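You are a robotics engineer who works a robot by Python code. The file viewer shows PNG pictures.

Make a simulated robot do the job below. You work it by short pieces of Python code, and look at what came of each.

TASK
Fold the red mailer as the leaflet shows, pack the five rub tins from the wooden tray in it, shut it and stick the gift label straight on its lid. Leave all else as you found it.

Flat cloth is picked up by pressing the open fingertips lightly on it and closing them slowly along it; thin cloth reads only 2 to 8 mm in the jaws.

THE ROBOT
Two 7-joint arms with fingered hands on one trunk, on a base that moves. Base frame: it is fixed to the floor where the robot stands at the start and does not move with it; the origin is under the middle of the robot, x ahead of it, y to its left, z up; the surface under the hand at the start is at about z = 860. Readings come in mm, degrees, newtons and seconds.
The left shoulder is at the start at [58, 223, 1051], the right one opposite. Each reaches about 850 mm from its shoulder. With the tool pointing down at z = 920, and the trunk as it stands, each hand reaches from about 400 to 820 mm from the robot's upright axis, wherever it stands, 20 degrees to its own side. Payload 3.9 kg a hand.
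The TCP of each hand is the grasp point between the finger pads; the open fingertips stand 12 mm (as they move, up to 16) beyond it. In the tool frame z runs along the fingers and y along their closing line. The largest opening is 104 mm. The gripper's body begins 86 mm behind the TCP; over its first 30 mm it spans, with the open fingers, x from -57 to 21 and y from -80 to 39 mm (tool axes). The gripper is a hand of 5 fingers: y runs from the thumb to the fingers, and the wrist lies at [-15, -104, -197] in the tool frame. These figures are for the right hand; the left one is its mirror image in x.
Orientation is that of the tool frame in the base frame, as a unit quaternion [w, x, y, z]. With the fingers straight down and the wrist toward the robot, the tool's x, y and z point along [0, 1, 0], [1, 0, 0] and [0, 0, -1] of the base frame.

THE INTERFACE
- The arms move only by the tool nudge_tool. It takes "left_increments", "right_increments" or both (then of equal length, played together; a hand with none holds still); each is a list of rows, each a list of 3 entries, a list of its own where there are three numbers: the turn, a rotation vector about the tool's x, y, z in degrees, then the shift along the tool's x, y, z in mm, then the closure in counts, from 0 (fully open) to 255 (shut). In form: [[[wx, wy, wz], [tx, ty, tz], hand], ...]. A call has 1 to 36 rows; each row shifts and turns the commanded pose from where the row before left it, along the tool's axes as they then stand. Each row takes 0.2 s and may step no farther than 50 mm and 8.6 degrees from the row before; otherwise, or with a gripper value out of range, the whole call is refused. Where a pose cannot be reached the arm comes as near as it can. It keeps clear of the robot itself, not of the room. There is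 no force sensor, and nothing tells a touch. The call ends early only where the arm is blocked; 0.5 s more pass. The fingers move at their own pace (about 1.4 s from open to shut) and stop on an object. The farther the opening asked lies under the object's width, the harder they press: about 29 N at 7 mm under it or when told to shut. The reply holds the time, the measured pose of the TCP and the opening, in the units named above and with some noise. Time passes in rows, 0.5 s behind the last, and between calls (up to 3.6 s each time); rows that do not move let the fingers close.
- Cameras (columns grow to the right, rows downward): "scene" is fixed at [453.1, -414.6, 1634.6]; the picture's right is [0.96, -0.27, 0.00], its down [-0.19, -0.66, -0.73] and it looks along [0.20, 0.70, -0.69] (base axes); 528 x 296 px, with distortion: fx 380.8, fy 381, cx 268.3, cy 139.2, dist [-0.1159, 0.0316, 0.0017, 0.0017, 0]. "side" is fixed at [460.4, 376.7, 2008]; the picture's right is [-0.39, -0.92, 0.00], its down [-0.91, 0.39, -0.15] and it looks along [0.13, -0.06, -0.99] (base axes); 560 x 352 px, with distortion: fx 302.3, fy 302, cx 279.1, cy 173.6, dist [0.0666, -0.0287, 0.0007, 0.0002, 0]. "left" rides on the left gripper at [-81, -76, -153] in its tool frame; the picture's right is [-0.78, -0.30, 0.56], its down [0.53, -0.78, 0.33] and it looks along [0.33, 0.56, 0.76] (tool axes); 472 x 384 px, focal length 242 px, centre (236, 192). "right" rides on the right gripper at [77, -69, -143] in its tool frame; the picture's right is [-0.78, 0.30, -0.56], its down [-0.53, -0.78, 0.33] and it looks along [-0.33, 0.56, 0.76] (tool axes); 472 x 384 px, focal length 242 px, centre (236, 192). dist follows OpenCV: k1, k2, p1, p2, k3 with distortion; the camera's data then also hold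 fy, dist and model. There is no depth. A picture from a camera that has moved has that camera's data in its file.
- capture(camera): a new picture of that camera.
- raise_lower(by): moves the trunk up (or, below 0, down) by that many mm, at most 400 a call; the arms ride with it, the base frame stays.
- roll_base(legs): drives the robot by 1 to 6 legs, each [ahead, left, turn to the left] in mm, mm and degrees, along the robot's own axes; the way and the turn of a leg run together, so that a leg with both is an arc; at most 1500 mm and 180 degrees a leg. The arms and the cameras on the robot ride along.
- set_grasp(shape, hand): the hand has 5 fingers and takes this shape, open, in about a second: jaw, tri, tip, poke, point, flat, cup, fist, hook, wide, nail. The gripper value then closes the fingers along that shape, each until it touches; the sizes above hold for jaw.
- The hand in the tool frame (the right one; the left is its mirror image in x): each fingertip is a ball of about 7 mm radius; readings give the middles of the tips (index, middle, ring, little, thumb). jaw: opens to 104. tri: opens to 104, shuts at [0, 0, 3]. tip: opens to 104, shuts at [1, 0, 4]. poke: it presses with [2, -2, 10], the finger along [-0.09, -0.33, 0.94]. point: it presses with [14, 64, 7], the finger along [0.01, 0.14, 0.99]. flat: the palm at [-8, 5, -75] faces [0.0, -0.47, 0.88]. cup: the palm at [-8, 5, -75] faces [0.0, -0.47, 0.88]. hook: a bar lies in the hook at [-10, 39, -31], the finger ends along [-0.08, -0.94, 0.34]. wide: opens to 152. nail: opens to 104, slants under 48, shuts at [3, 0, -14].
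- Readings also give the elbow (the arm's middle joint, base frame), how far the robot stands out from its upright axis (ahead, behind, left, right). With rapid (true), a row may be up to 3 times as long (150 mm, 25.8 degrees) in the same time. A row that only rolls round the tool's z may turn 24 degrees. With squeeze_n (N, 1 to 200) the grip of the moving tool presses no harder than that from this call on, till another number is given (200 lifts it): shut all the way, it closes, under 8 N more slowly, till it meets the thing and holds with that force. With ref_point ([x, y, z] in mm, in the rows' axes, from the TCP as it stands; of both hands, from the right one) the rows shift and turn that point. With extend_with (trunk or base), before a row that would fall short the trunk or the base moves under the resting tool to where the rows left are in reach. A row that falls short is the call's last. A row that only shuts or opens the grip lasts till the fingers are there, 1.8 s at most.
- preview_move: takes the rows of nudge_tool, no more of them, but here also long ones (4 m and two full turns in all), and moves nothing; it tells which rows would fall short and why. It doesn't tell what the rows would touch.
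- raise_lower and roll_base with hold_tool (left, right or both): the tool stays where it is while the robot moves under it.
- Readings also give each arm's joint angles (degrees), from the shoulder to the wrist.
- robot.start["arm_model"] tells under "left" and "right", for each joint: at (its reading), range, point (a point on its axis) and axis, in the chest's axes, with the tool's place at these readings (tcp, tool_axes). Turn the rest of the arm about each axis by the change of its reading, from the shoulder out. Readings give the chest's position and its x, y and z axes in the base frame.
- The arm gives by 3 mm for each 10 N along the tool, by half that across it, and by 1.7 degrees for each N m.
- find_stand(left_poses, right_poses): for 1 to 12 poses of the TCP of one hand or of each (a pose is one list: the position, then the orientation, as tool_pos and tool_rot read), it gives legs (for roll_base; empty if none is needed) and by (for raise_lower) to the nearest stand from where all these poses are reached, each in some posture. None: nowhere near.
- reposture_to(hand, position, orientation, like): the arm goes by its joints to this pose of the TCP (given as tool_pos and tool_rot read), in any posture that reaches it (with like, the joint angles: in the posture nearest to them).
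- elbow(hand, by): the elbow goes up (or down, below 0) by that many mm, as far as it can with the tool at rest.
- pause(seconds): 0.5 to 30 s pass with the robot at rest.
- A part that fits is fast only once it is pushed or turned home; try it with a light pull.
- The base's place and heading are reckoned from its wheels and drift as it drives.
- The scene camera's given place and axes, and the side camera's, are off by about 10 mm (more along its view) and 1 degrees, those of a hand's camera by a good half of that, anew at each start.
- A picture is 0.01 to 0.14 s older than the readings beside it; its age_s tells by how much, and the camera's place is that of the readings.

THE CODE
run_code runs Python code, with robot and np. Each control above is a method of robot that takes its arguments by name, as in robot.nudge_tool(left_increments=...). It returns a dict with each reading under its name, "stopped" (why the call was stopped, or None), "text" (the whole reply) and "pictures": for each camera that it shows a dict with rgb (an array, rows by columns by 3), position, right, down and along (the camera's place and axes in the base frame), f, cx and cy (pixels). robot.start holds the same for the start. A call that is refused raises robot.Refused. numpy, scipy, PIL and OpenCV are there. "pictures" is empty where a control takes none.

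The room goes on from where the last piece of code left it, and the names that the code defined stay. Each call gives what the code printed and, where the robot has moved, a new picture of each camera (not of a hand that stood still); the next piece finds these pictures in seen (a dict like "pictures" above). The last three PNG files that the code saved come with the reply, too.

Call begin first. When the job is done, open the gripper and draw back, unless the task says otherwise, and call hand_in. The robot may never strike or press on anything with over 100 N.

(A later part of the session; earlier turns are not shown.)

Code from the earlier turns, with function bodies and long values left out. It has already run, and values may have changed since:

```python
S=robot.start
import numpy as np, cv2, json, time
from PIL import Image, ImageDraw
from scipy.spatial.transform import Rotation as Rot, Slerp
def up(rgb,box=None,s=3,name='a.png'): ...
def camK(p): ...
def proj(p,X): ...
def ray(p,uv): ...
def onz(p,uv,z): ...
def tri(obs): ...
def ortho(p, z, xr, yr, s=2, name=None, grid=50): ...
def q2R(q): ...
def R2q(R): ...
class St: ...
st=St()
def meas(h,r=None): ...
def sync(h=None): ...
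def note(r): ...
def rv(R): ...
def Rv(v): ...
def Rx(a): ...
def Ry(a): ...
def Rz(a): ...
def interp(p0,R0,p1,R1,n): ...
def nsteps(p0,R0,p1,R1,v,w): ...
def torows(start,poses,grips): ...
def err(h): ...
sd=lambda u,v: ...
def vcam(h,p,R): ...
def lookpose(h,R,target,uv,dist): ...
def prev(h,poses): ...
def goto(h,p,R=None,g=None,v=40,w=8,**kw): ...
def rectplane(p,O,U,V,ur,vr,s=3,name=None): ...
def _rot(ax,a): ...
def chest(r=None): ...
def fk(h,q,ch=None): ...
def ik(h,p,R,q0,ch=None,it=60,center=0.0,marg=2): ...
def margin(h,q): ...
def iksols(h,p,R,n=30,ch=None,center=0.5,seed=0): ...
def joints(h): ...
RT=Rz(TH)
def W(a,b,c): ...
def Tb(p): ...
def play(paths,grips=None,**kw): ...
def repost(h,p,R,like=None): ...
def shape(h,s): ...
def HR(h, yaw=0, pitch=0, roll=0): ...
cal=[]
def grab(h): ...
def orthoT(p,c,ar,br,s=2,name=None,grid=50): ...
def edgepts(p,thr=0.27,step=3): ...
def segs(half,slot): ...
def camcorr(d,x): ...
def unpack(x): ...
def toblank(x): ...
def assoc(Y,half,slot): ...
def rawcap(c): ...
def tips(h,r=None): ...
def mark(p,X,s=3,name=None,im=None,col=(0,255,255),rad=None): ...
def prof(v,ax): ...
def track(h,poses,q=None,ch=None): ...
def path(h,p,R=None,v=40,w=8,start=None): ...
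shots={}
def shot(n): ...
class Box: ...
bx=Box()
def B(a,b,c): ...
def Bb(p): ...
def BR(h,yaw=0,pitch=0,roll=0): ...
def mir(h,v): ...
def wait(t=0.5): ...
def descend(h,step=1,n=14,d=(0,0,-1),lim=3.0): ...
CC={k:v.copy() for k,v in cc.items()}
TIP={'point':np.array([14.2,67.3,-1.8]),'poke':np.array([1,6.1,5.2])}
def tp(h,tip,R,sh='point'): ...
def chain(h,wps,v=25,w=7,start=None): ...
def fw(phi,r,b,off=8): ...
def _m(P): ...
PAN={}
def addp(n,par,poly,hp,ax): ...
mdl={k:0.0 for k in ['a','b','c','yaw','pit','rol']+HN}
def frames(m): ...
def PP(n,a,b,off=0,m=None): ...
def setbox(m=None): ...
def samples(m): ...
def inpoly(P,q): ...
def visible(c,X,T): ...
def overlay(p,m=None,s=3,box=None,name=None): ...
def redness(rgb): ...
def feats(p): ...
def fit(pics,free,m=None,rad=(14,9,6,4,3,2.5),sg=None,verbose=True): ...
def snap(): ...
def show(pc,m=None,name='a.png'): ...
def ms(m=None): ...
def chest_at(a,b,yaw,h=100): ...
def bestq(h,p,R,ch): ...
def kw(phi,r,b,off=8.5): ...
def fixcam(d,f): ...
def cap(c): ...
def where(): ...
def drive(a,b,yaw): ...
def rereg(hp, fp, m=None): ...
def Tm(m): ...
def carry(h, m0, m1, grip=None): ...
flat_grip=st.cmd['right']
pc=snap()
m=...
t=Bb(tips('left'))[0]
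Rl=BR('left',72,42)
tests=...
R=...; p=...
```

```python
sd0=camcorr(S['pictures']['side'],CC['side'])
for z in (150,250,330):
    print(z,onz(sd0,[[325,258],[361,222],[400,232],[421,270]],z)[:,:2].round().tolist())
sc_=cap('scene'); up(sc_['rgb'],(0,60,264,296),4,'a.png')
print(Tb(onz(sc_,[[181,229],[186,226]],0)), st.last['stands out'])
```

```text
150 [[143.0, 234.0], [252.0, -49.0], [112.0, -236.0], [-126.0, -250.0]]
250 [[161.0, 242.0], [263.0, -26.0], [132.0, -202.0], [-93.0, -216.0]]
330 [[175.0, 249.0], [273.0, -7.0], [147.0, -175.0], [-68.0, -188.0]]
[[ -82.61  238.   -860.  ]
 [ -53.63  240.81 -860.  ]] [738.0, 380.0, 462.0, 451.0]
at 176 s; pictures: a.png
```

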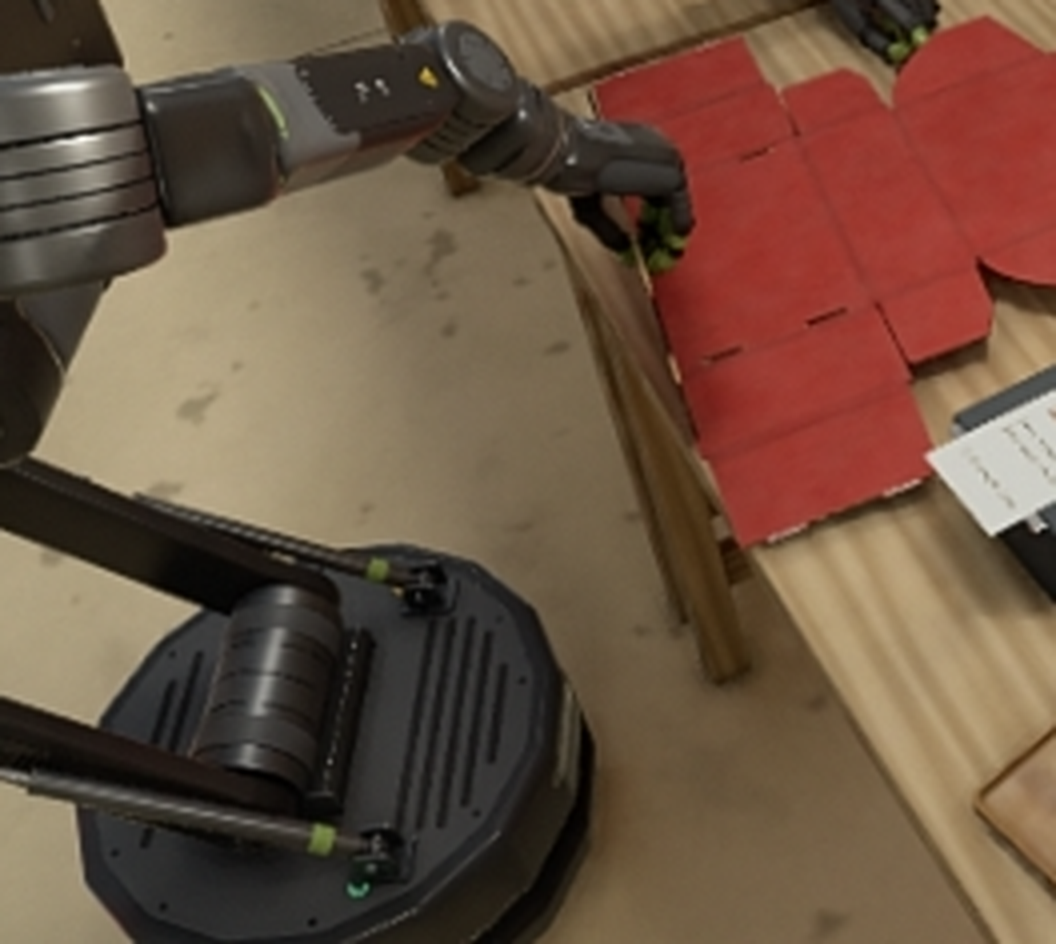

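```python
w=where(); d=Rz(-w[2])[:2,:2]@(np.array([-460,300])-w[:2])
cm=dict(st.cmd)
r=note(robot.roll_base(legs=[[float(d[0]),float(d[1]),float(-40-w[2])]],hold_tool='both')); print(r['text'])
print(where(),err('left'),err('right')); sync()
pc=snap()
m=fit(list(pc.values()),['a','b','c','yaw','pit','rol','F','K','L','Wl','Sl','Sr'],dict(mdl))
show(pc,m); print(Bb(PP('Wl',232,170,m=m)),Bb(tips('left'))[0])
```

```text
time_s: 178.6
left_tool_pos: [609.5, 748.8, 843.6]
left_tool_rot: [0.322, 0.903, 0.27, 0.093]
left_gripper_width: 0.1
left_shape: point
left_fingertips: [[-13.9, 62.8, 0.7], [10.3, -7.1, -58.5], [24.3, -9.3, -63.0], [37.2, -10.1, -67.2], [-16.8, 30.6, -27.3]]
left_joint angles: [35.0, 54.5, -41.7, 74.2, 143.1, -24.7, -86.1]
left_elbow: [246.6, 1069.1, 997.4]
right_tool_pos: [355.1, 477.1, 919.7]
right_tool_rot: [0.0, 0.531, 0.848, 0.002]
right_gripper_width: 0.1
right_shape: jaw
right_fingertips: [[5.2, 5.3, 3.5], [-11.0, 0.9, 2.7], [-27.0, -2.7, -1.1], [-41.1, 1.0, -13.1], [-0.1, -7.6, 1.8]]
right_joint angles: [114.5, 26.7, -126.0, 107.2, 74.4, -28.3, 43.4]
right_elbow: [75.0, 235.0, 1258.1]
trunk travel left (down, up): [-277.0, 115.0]
robot x, y, heading: [-73.6, 679.9, -22.9]
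stands out: [646.0, 380.0, 558.0, 429.0]
chest position: [-86.2, 688.2, 1162.5]
chest axes: [[0.9199, -0.3889, -0.0498], [0.3893, 0.9211, -0.0012], [0.0463, -0.0182, 0.9988]]
[-450.51  294.93  -40.5 ] (array([ 1.7, -1.4,  0.4]), array([-0.09, -0.07, -0.11])) (array([2.24, 0.02, 3.7 ]), array([ 0.19, -0.12, -0.19]))
fit {'a': -21.8, 'b': -15.7, 'c': 9.1, 'yaw': -10.2, 'pit': -7.6, 'rol': 0.0, 'F': 94.9, 'K': -0.3, 'L': 0.9, 'Wl': 2.8, 'Sl': 0.0, 'Sr': 0.8} n [167, 406, 496, 546] med 0.49
[234.56 164.5   43.39] [223.34 154.68  20.79]
at 179 s; pictures: scene, side, a.png
```

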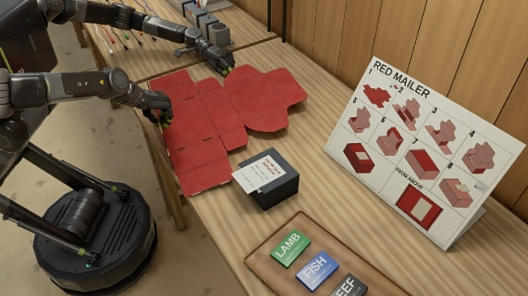

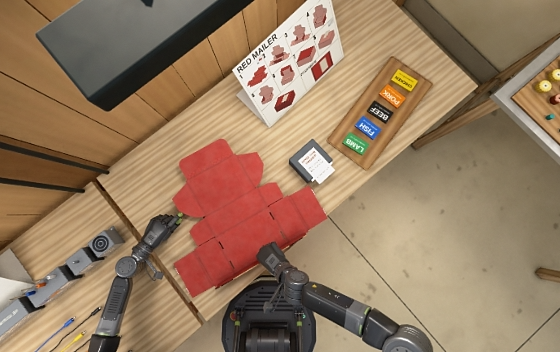

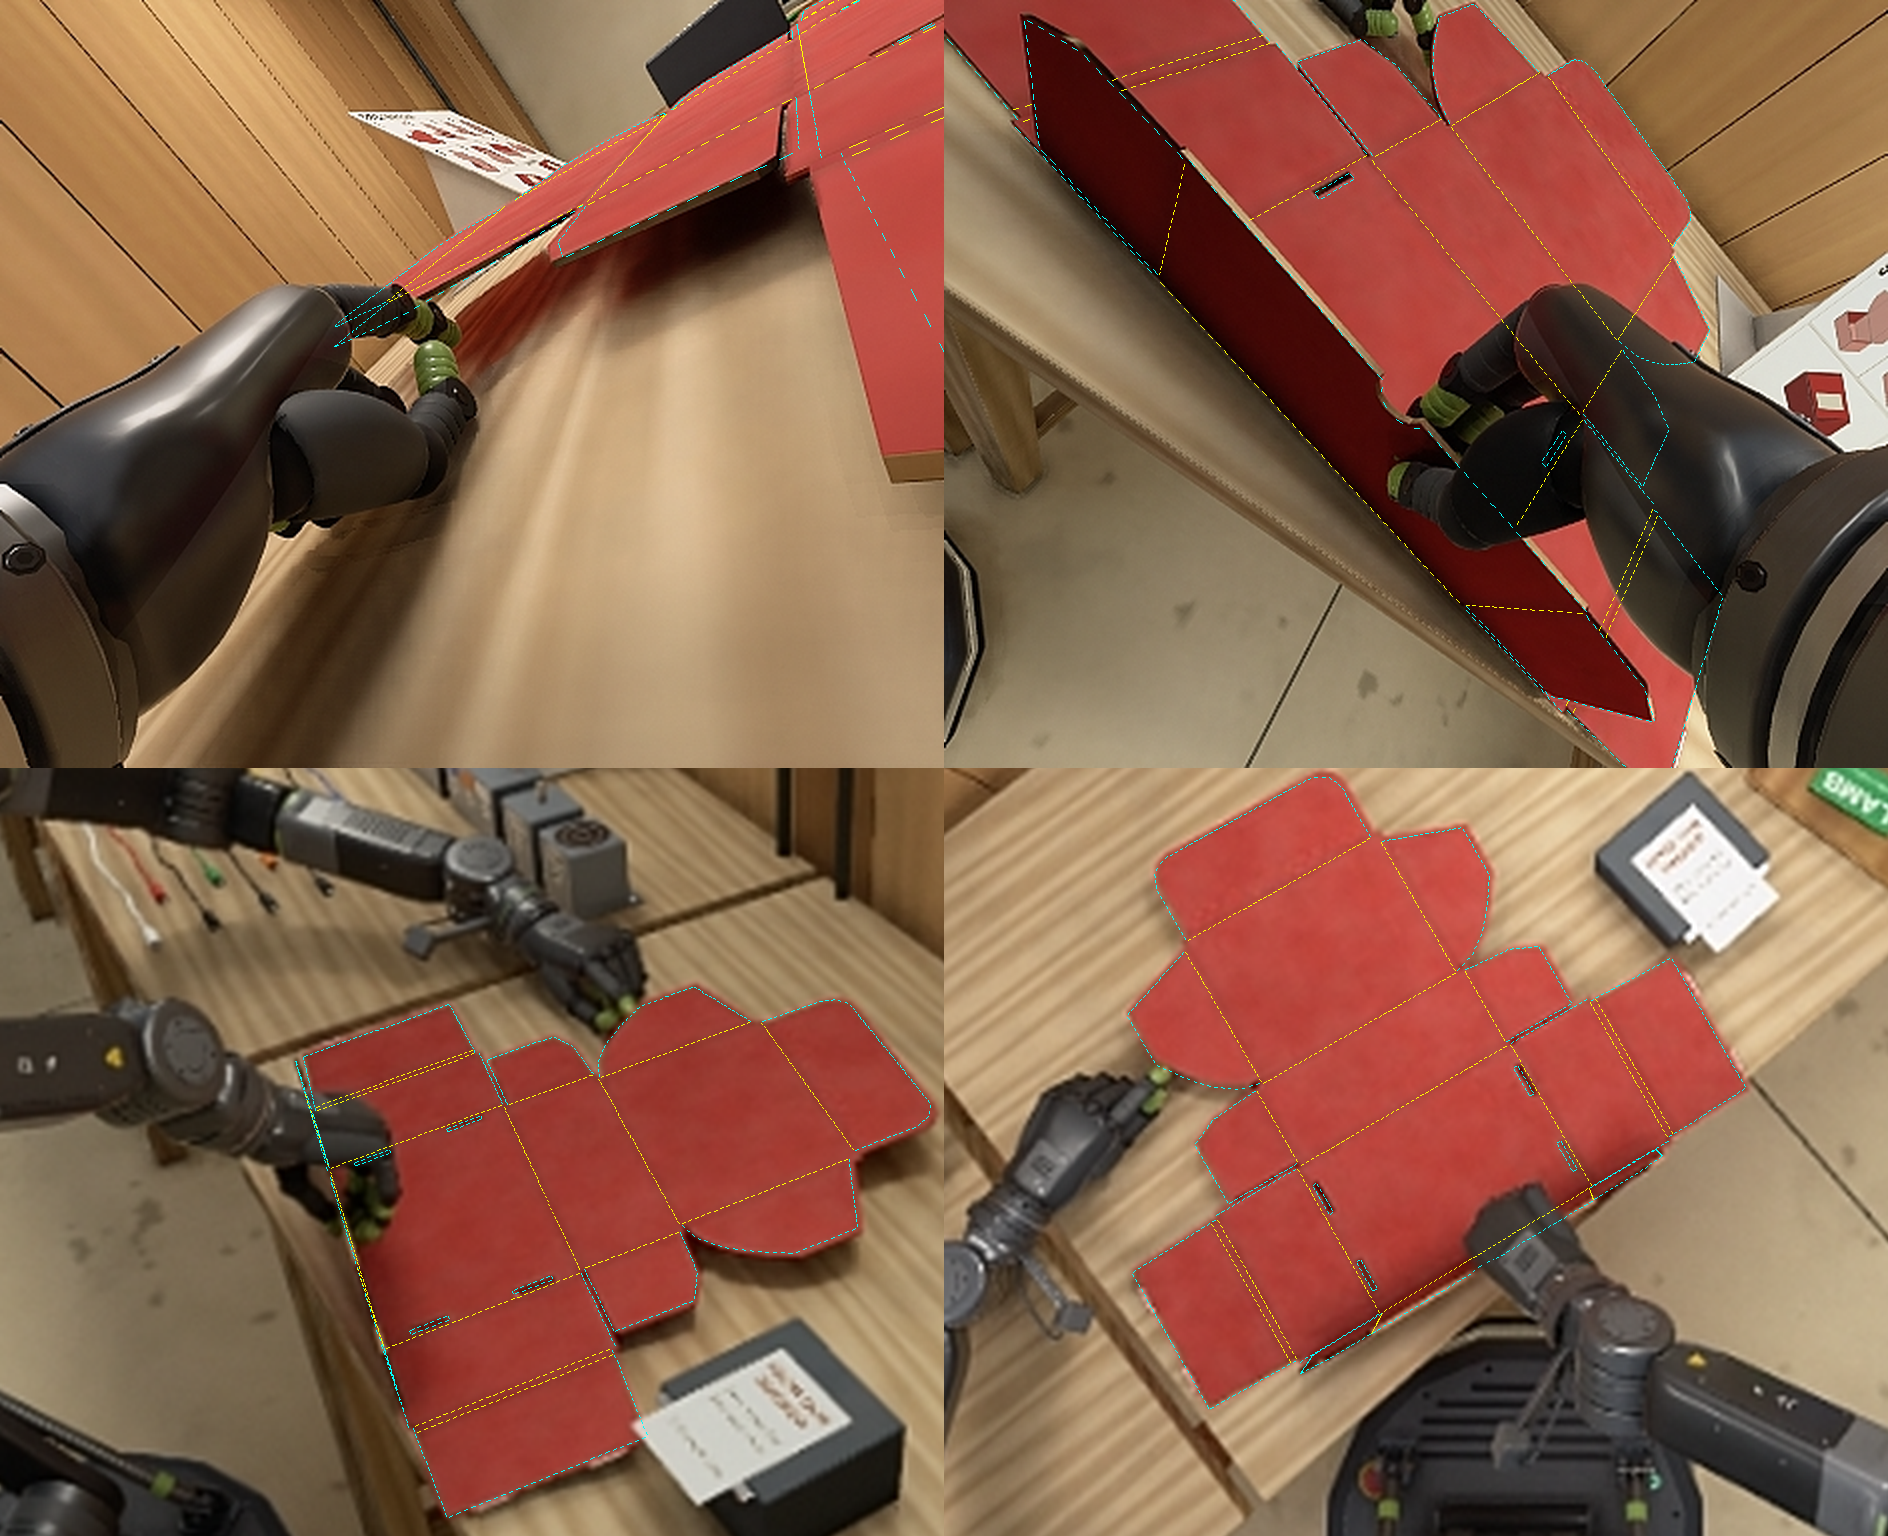

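```python
mdl.update(m); bx.o=W(m['a'],m['b'],2); bx.R=RT@Rz(m['yaw'])
for h in ['left','right']:
    r=robot.preview_move(**{h+'_increments':[[[0,0,0],[0,0,0],st.grip[h]]]}); print(r)
    print(tips(h).round(1).tolist(), (np.array(st.last[h+'_fingertips'])@cm[h][1].T+cm[h][0]).round(1).tolist())
Rl=BR('left',70,42)
play({'left':chain('left',[tp('left',B(236,141,20),Rl)],v=4,w=1.5)})
print(Bb(tips('left')),err('left'))
```

```text
{'stopped': None, 'text': 'every row is in reach\nleft fingertips at the last pose, as now bent (base frame): [[625.0, 701.0, 883.0], [595.0, 790.0, 883.0], [604.0, 802.0, 886.0], [613.0, 811.0, 888.0], [599.0, 734.0, 883.0]]', 'every row is in reach': '', 'left fingertips at the last pose, as now bent (base frame)': [[625.0, 701.0, 883.0], [595.0, 790.0, 883.0], [604.0, 802.0, 886.0], [613.0, 811.0, 888.0], [599.0, 734.0, 883.0]], 'pictures': {}}
[[624.9, 700.2, 882.8], [595.1, 790.1, 884.4], [604.3, 801.6, 886.4], [613.4, 811.4, 889.1], [599.2, 734.3, 884.2]] [[623.4, 701.6, 882.3], [593.4, 791.4, 884.1], [602.6, 802.9, 886.1], [611.6, 812.7, 888.8], [597.6, 735.6, 883.8]]
{'stopped': None, 'text': 'every row is in reach\nright fingertips at the last pose, as now bent (base frame): [[357.0, 485.0, 915.0], [360.0, 469.0, 916.0], [364.0, 453.0, 920.0], [374.0, 441.0, 932.0], [348.0, 475.0, 917.0]]', 'every row is in reach': '', 'right fingertips at the last pose, as now bent (base frame)': [[357.0, 485.0, 915.0], [360.0, 469.0, 916.0], [364.0, 453.0, 920.0], [374.0, 441.0, 932.0], [348.0, 475.0, 917.0]], 'pictures': {}}
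[[357.6, 484.1, 916.2], [360.7, 467.6, 917.0], [364.5, 451.6, 920.7], [373.9, 440.5, 932.7], [348.3, 473.7, 917.9]] [[355.3, 484.1, 912.5], [358.5, 467.6, 913.3], [362.3, 451.6, 917.1], [371.8, 440.6, 929.1], [346.1, 473.7, 914.2]]
[[235.24 141.71  23.03]
 [227.14 234.77  21.04]
 [238.74 243.88  22.88]
 [249.73 251.46  25.44]
 [216.95 179.42  23.56]] (array([-0.9 , -0.04,  4.05]), array([ 0.19,  0.36, -0.14]))
at 181 s; pictures: scene, left, side
```

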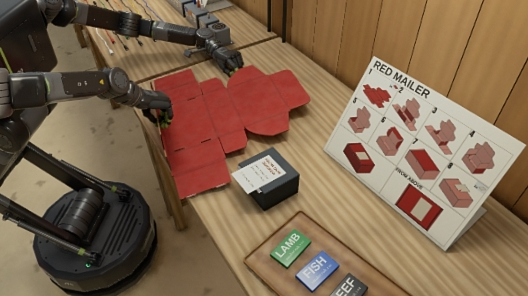

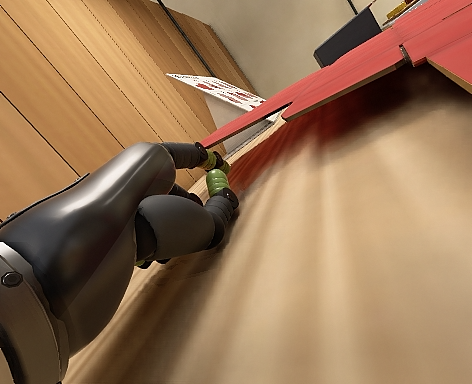

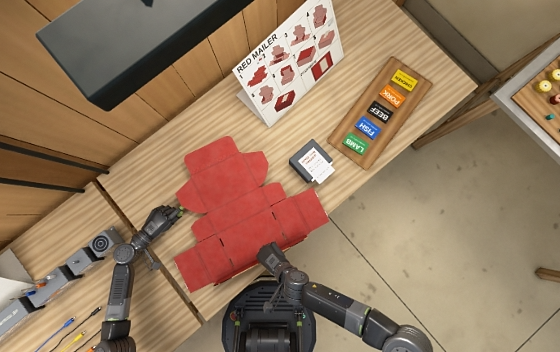

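```python
lib10 = r'''
def resync(h):
    key=h+'_increments'; f=np.array(st.last[h+'_fingertips']); g=st.grip[h]
    def pv_(t):
        r=robot.preview_move(**{key:[[[0,0,0],t,g]]}); k=[k for k in r if 'fingertips at the last' in k][0]; return np.array(r[k]).mean(0)
    o=pv_([0,0,0]); ex=(pv_([1500,0,0])-o)/1500; ey=(pv_([0,1500,0])-o)/1500
    R=Rot.from_matrix(np.c_[ex,ey,np.cross(ex,ey)]).as_matrix(); p=o-R@f.mean(0)
    d=(p-st.cmd[h][0],rv(R@st.cmd[h][1].T))
    if np.linalg.norm(d[0])<25 and np.linalg.norm(d[1])<8: st.cmd[h]=(p,R)
    else: print('resync rejected')
    return d
def _ch(P,Rr,n=3):
    out=[]
    for i in range(len(P)-1):
        for k in range(n): 
            t=k/n; out.append(list(np.array(P[i])*(1-t)+np.array(P[i+1])*t)+[Rr[i]*(1-t)+Rr[i+1]*t])
    return out+[list(P[-1])+[Rr[-1]]]
BODY=[]
for x_ in (6,-10,-26,-42): BODY+=_ch([(x_*.8-3,-48,-122),(x_,22,-86)],[16,13],5)
BODY+=[[-15,-68,-150,39],[-15,-85,-173,40],[-15,-104,-197,50]]+_ch([(25,-70,-152),(80,-78,-158)],[12,22],3)
CURL=_ch([(-10,32,-84),(-10,24,-36),(-10,-2,-37),(-10,-7,-57)],[10,9,8,7])+_ch([(-28,28,-86),(-27,21,-40),(-26,-3,-42),(-25,-9,-62)],[10,9,8,7])+_ch([(-46,22,-88),(-42,16,-48),(-39,-4,-48),(-37,-10,-66)],[10,9,8,7])
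def handmodel(shape_,g=0):
    if shape_=='point':
        H=_ch([(12,29,-82),(13,50,-42),(14,60,-17),(14,63,0)],[10,9,8,7])+CURL+_ch([(5,-28,-88),(12,-13,-55),(16,10,-30),(17,31,-27)],[15,11,9,7.5])
    elif shape_=='poke':
        H=_ch([(10,29,-82),(5,22,-38),(2,12,-14),(1,6,5)],[10,9,8,7])+CURL+_ch([(5,-28,-88),(8,-40,-52),(10,-18,-27),(12,1,-39)],[15,11,9,7.5])
    else:
        t=g/255; L_=lambda a,b:tuple(np.array(a)*(1-t)+np.array(b)*t)
        H=_ch([(3,-29,-88),L_((1,-44,-50),(1,-29,-50)),L_((0,-53,-20),(0,-13,-19)),L_((0,-60,2),(0,-8,3))],[15,11,9,7.5])
        H+=_ch([(10,29,-82),L_((8,43,-37),(8,21,-36)),L_((7,52,-13),(7,12,-12)),L_((6,59,3),(6,7,4))],[10,9,8,7])
        if shape_=='jaw':
            for x0_,x1_,dy,dz in [(-10,-11,4,0),(-28,-28,2,-4),(-46,-43,-2,-17)]:
                H+=_ch([(x0_,29+dy,-84),L_((x0_,46+dy,-39+dz*.5),(x0_,23+dy,-36+dz*.5)),L_((x1_,54+dy*.5,-14+dz),(x1_,13+dy*.5,-12+dz)),L_((x1_,59,4+dz),(x1_,7,4+dz))],[10,9,8,7])
        else: H+=CURL
    return np.array(H+BODY,float)
def spheres(h,pose,shape_=None,g=None):
    H=handmodel(shape_ or st.last[h+'_shape'],st.grip[h] if g is None else g); p,R=pose
    return mir(h,H[:,:3])@R.T+p,H[:,3]
def pdist(n,T,X):
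    R,t=T[n]; Xl=(X-t)@R; P=PAN[n]['poly'][:,:2]; A=P;D=np.roll(P,-1,0)-P
    tt=np.clip(((Xl[:,None,:2]-A)*D).sum(2)/(D*D).sum(1),0,1); d2=np.linalg.norm(Xl[:,None,:2]-A-tt[...,None]*D,axis=2).min(1)
    d2[inpoly(P,Xl)]=0; return np.hypot(d2,Xl[:,2])-1.4
OBST={'disp':((5,120),(-420,-298),75),'fan':((255,335),(305,900),85)}
def clear(h,pose,m=None,shape_=None,g=None,lim=12):
    X,r=spheres(h,pose,shape_,g); T=frames(m or mdl); out={}
    for n in PAN:
        d=pdist(n,T,X)-r; i=d.argmin()
        if d[i]<lim: out[n]=(round(float(d[i]),1),int(i))
    Y=Tb(X); d=np.where(Y[:,0]>-133-r,np.hypot(np.maximum(Y[:,2],0),np.minimum(Y[:,0]+133,0))-r,99); i=d.argmin()
    if d[i]<lim: out['table']=(round(float(d[i]),1),int(i))
    for n,(ar,br,hh) in OBST.items():
        d=np.linalg.norm(Y-np.clip(Y,[ar[0],br[0],0],[ar[1],br[1],hh]),axis=1)-r; i=d.argmin()
        if d[i]<lim+15: out[n]=(round(float(d[i]),1),int(i))
    return out
def handgap(pl,pr,sl=None,sr=None,gl=None,gr=None):
    X,r=spheres('left',pl,sl,gl);Y,q=spheres('right',pr,sr,gr)
    return round(float((np.linalg.norm(X[:,None]-Y,axis=2)-r[:,None]-q).min()),1)
'''
open('lib10.py','w').write(lib10); exec(lib10)
print(resync('left'),resync('right'))
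print(clear('left',st.cmd['left']))
play({'left':chain('left',[tp('left',B(236,141,27),BR('left',70,38))],v=3,w=1.5)})
print(err('left'),clear('left',st.cmd['left']))
pc=snap()
m=fit(list(pc.values()),['a','b','c','yaw','pit','rol','F','K','L','Wl'],dict(mdl,yaw=-13,pit=-10,c=12,b=-19))
show(pc,m); print(clear('left',meas('left'),m))
p,(pp,RR),f=shots['point']; X,r=spheres('right',(pp,RR),'point'); im=None
for x_,r_ in zip(X,r): im=mark(p,x_,4,im=im,rad=r_)
im.crop((1100,0,1750,1000)).save('b.png')
```

```text
(array([ 0.36,  0.13, -0.65]), array([-0.01, -0.04,  0.01])) (array([-0.25,  0.92, -0.81]), array([-0.04, -0.1 ,  0.01]))
{'Wl': (-5.2, 4), 'table': (-2.5, 16), 'fan': (-15.8, 76)}
(array([-1.71,  0.66,  1.  ]), array([ 0.03,  0.06, -0.26])) {'Wl': (-9.4, 5), 'table': (10.3, 16), 'fan': (-16.0, 76)}
fit {'a': -21.2, 'b': -20.6, 'c': 8.1, 'yaw': -13.6, 'pit': -8.9, 'rol': 0.2, 'F': 95.7, 'K': 0.3, 'L': 0.5, 'Wl': 3.9} n [150, 388, 486, 539] med 0.48
{'Wl': (-0.1, 5), 'table': (11.3, 16), 'fan': (-15.5, 76)}
at 182 s; pictures: scene, left, side, a.png, b.png
```

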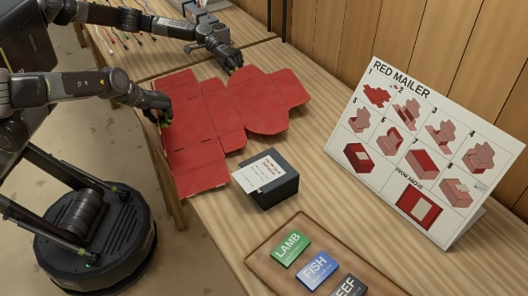

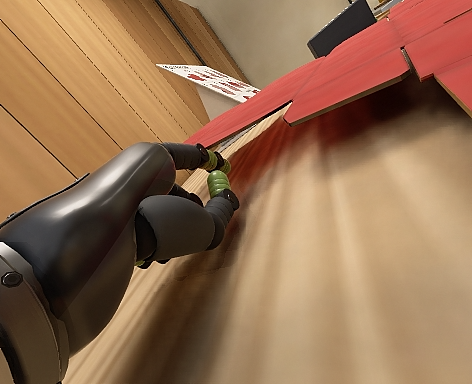

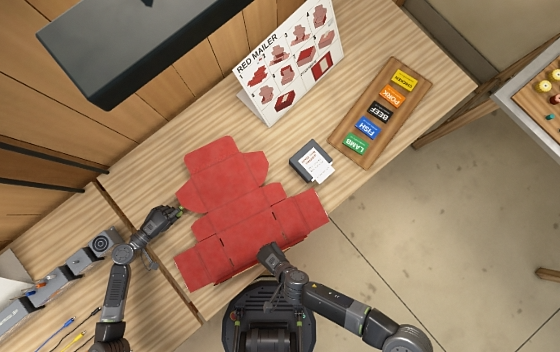

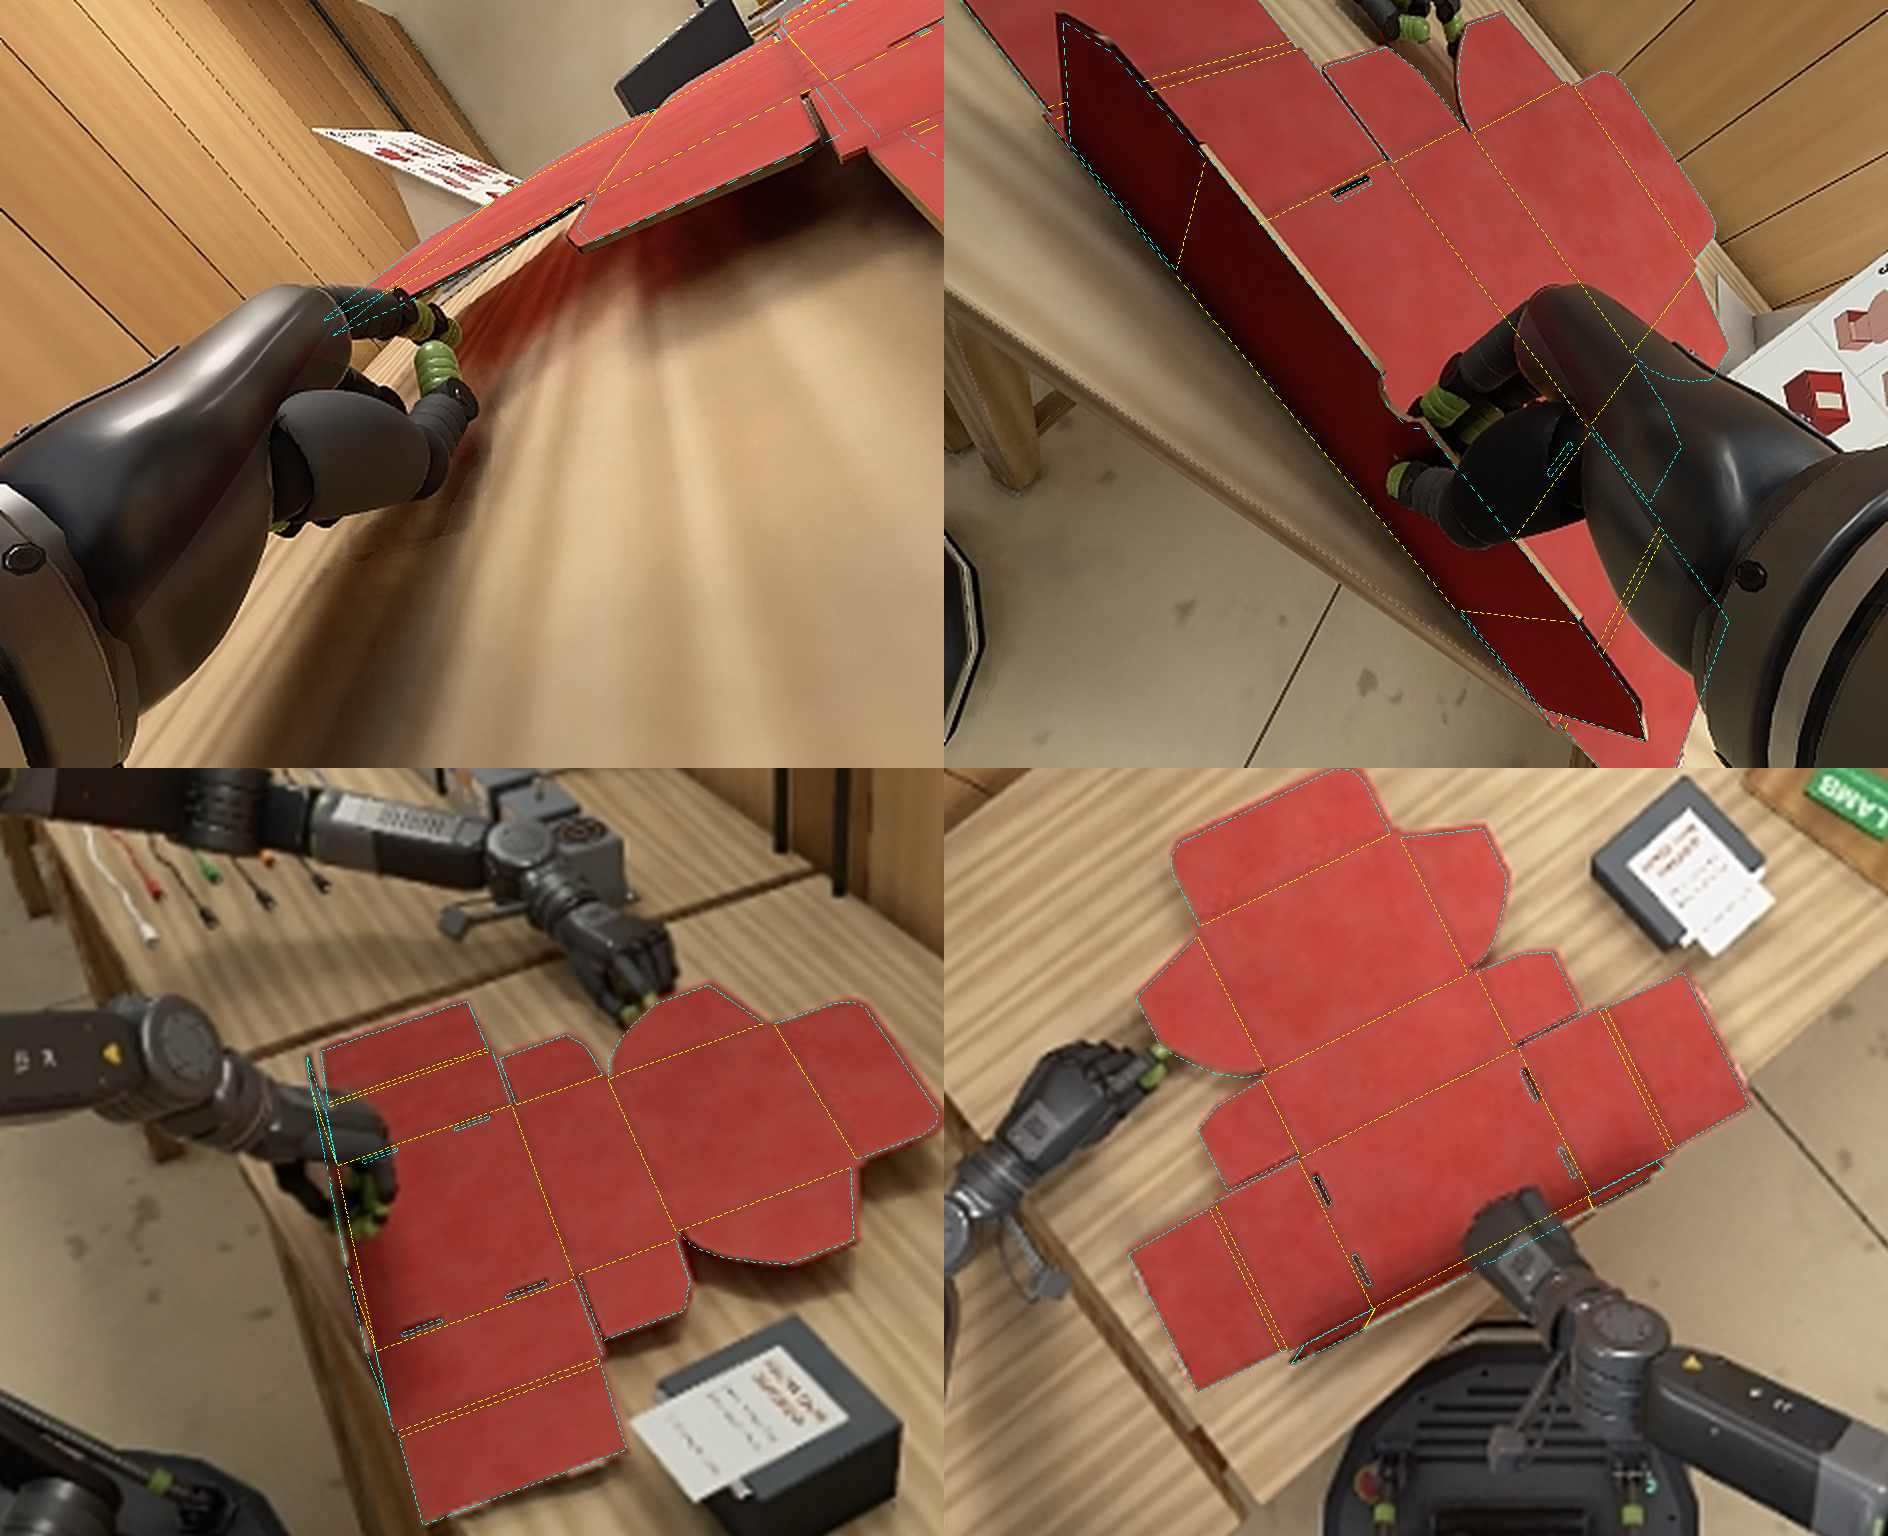

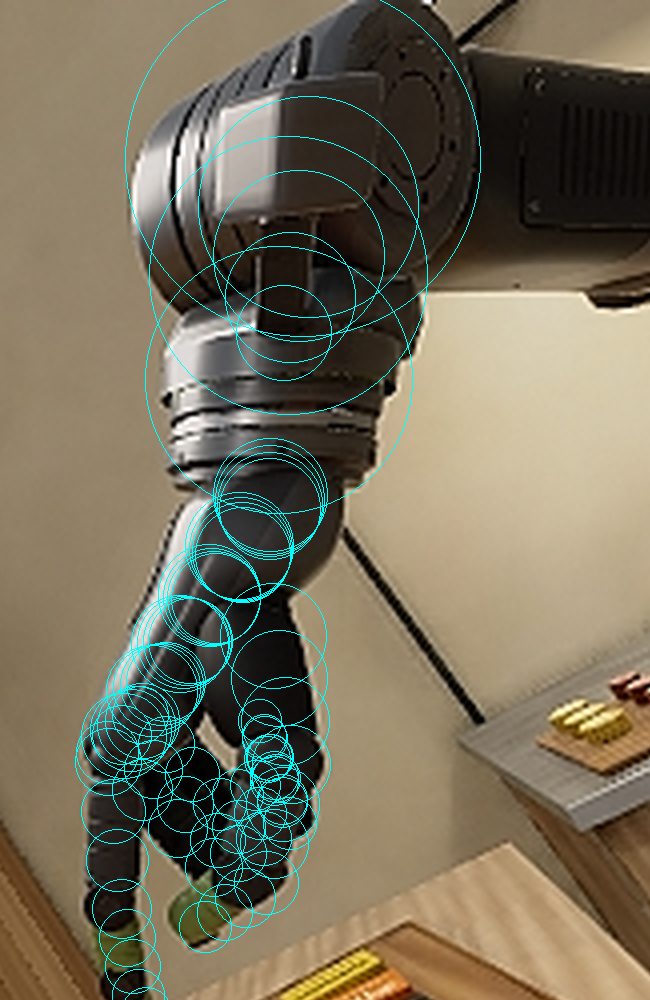

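```python
mdl.update(m)
sd_=pc['side']; 
a=up(S['pictures']['side']['rgb'],(40,205,160,300),7,'a.png'); b=up(sd_['rgb'],(40,205,160,300),7,'a.png')
im=Image.new('RGB',(1680,665)); im.paste(a,(0,0)); im.paste(b,(840,0)); im.save('a.png')
sc0=camcorr(S['pictures']['scene'],CC['scene'])
ims=[orthoT(p,c,(150,400),(250,500),2.4,None,25) for c in (0,55) for p in (sd0,sc0,camcorr(cal[11],CC['left']))]
im=Image.new('RGB',(1800,1200))
for j,i in enumerate(ims): im.paste(i,(600*(j%3),600*(j//3)))
im.save('b.png')
p,R=meas('left'); print(Tb(p+R@[15,-104,-197]),Tb(st.last['left_elbow']))
```

```text
[220.54 336.4   82.8 ] [-11.54 525.17 138.3 ]
at 182 s; pictures: a.png, b.png
```

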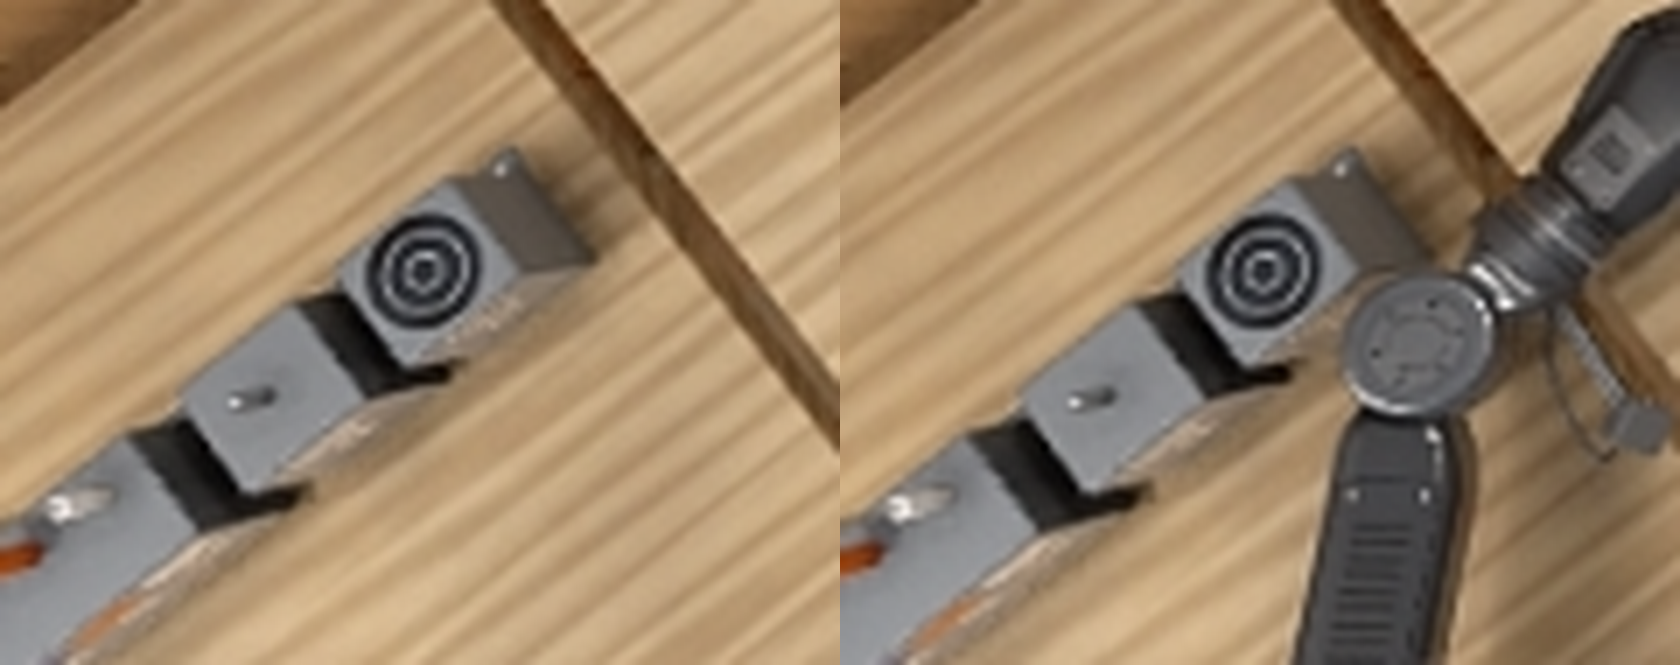

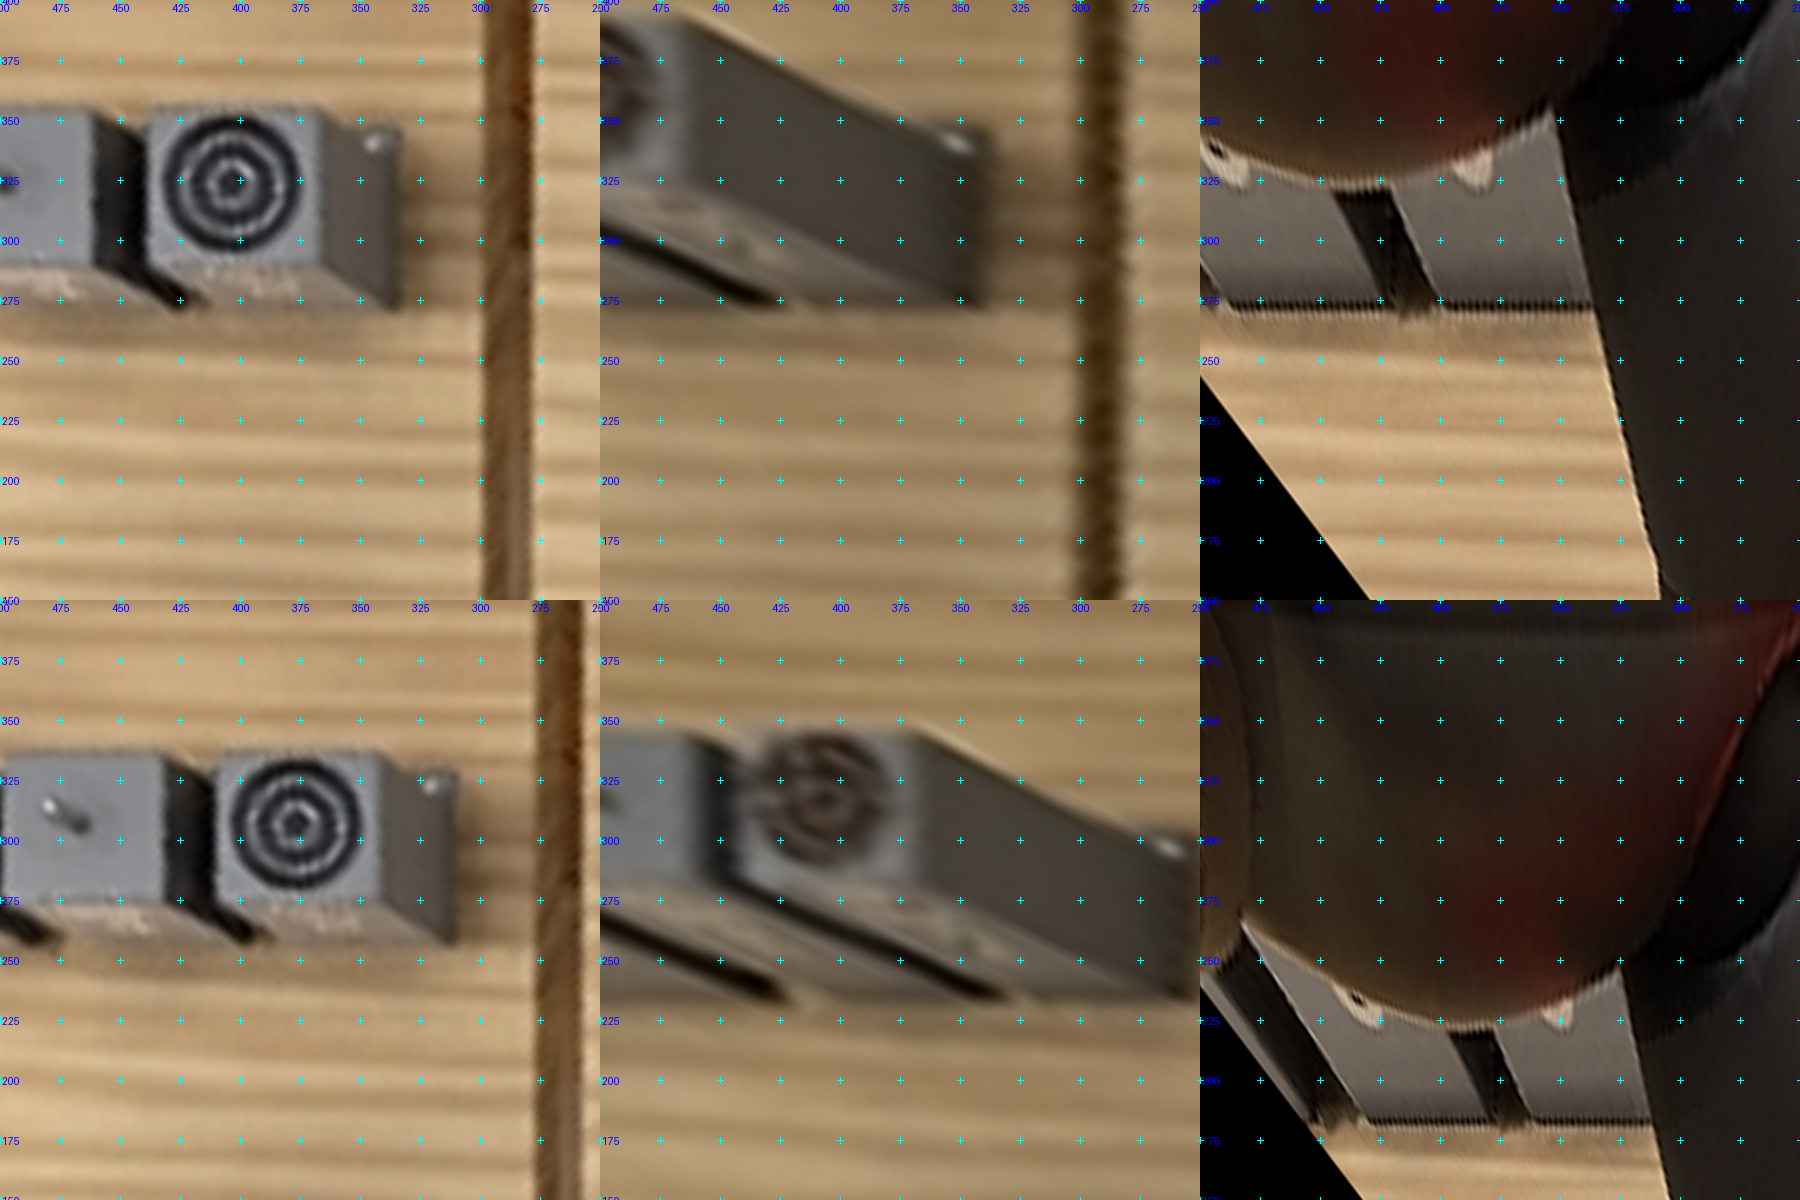

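```python
OBST['fan']=((271,345),(333,900),78)
p,R=st.cmd['right']; goto('right',p+[0,0,4],R,v=2)
m1=dict(mdl); 
piv=st.cmd['right'][0].copy(); pl,Rl=st.cmd['left']
Q=Rz(9); pl2=piv+Q@(pl-piv); Rl2=Rz(12)@Rl
t2=pl2+(Q@Rl)@mir('left',TIP['point']); pose=tp('left',t2,Rl2); print(clear('left',pose,lim=15))
pr,Rr=st.cmd['right']
play({'left':interp(pl,Rl,*pose,14),'right':interp(pr,Rr,pr,Rz(9)@Rr,14)})
pc=snap()
m=fit(list(pc.values()),['a','b','c','yaw','pit','rol','F','K','L','Wl'],dict(mdl,yaw=-5,b=-9,a=-24))
show(pc,m); print(clear('left',meas('left'),m)); R_,t_=frames(m)['Wl']; print((tips('left')[0]-t_)@R_)
```

```text
right at [355.4 477.5 922.4] err [ 0.55 -0.52 -0.49] [-0.15  0.22 -0.01] w 0.1
{'table': (10.3, 16)}
fit {'a': -23.7, 'b': -4.3, 'c': 12.2, 'yaw': -5.1, 'pit': -7.4, 'rol': 1.7, 'F': 96.1, 'K': -0.6, 'L': 1.5, 'Wl': 4.9} n [152, 396, 513, 561] med 0.48
{'Wl': (0.1, 5), 'table': (10.9, 16)}
[224.2  157.47 -23.81]
at 186 s; pictures: scene, right, left, side, a.png
```

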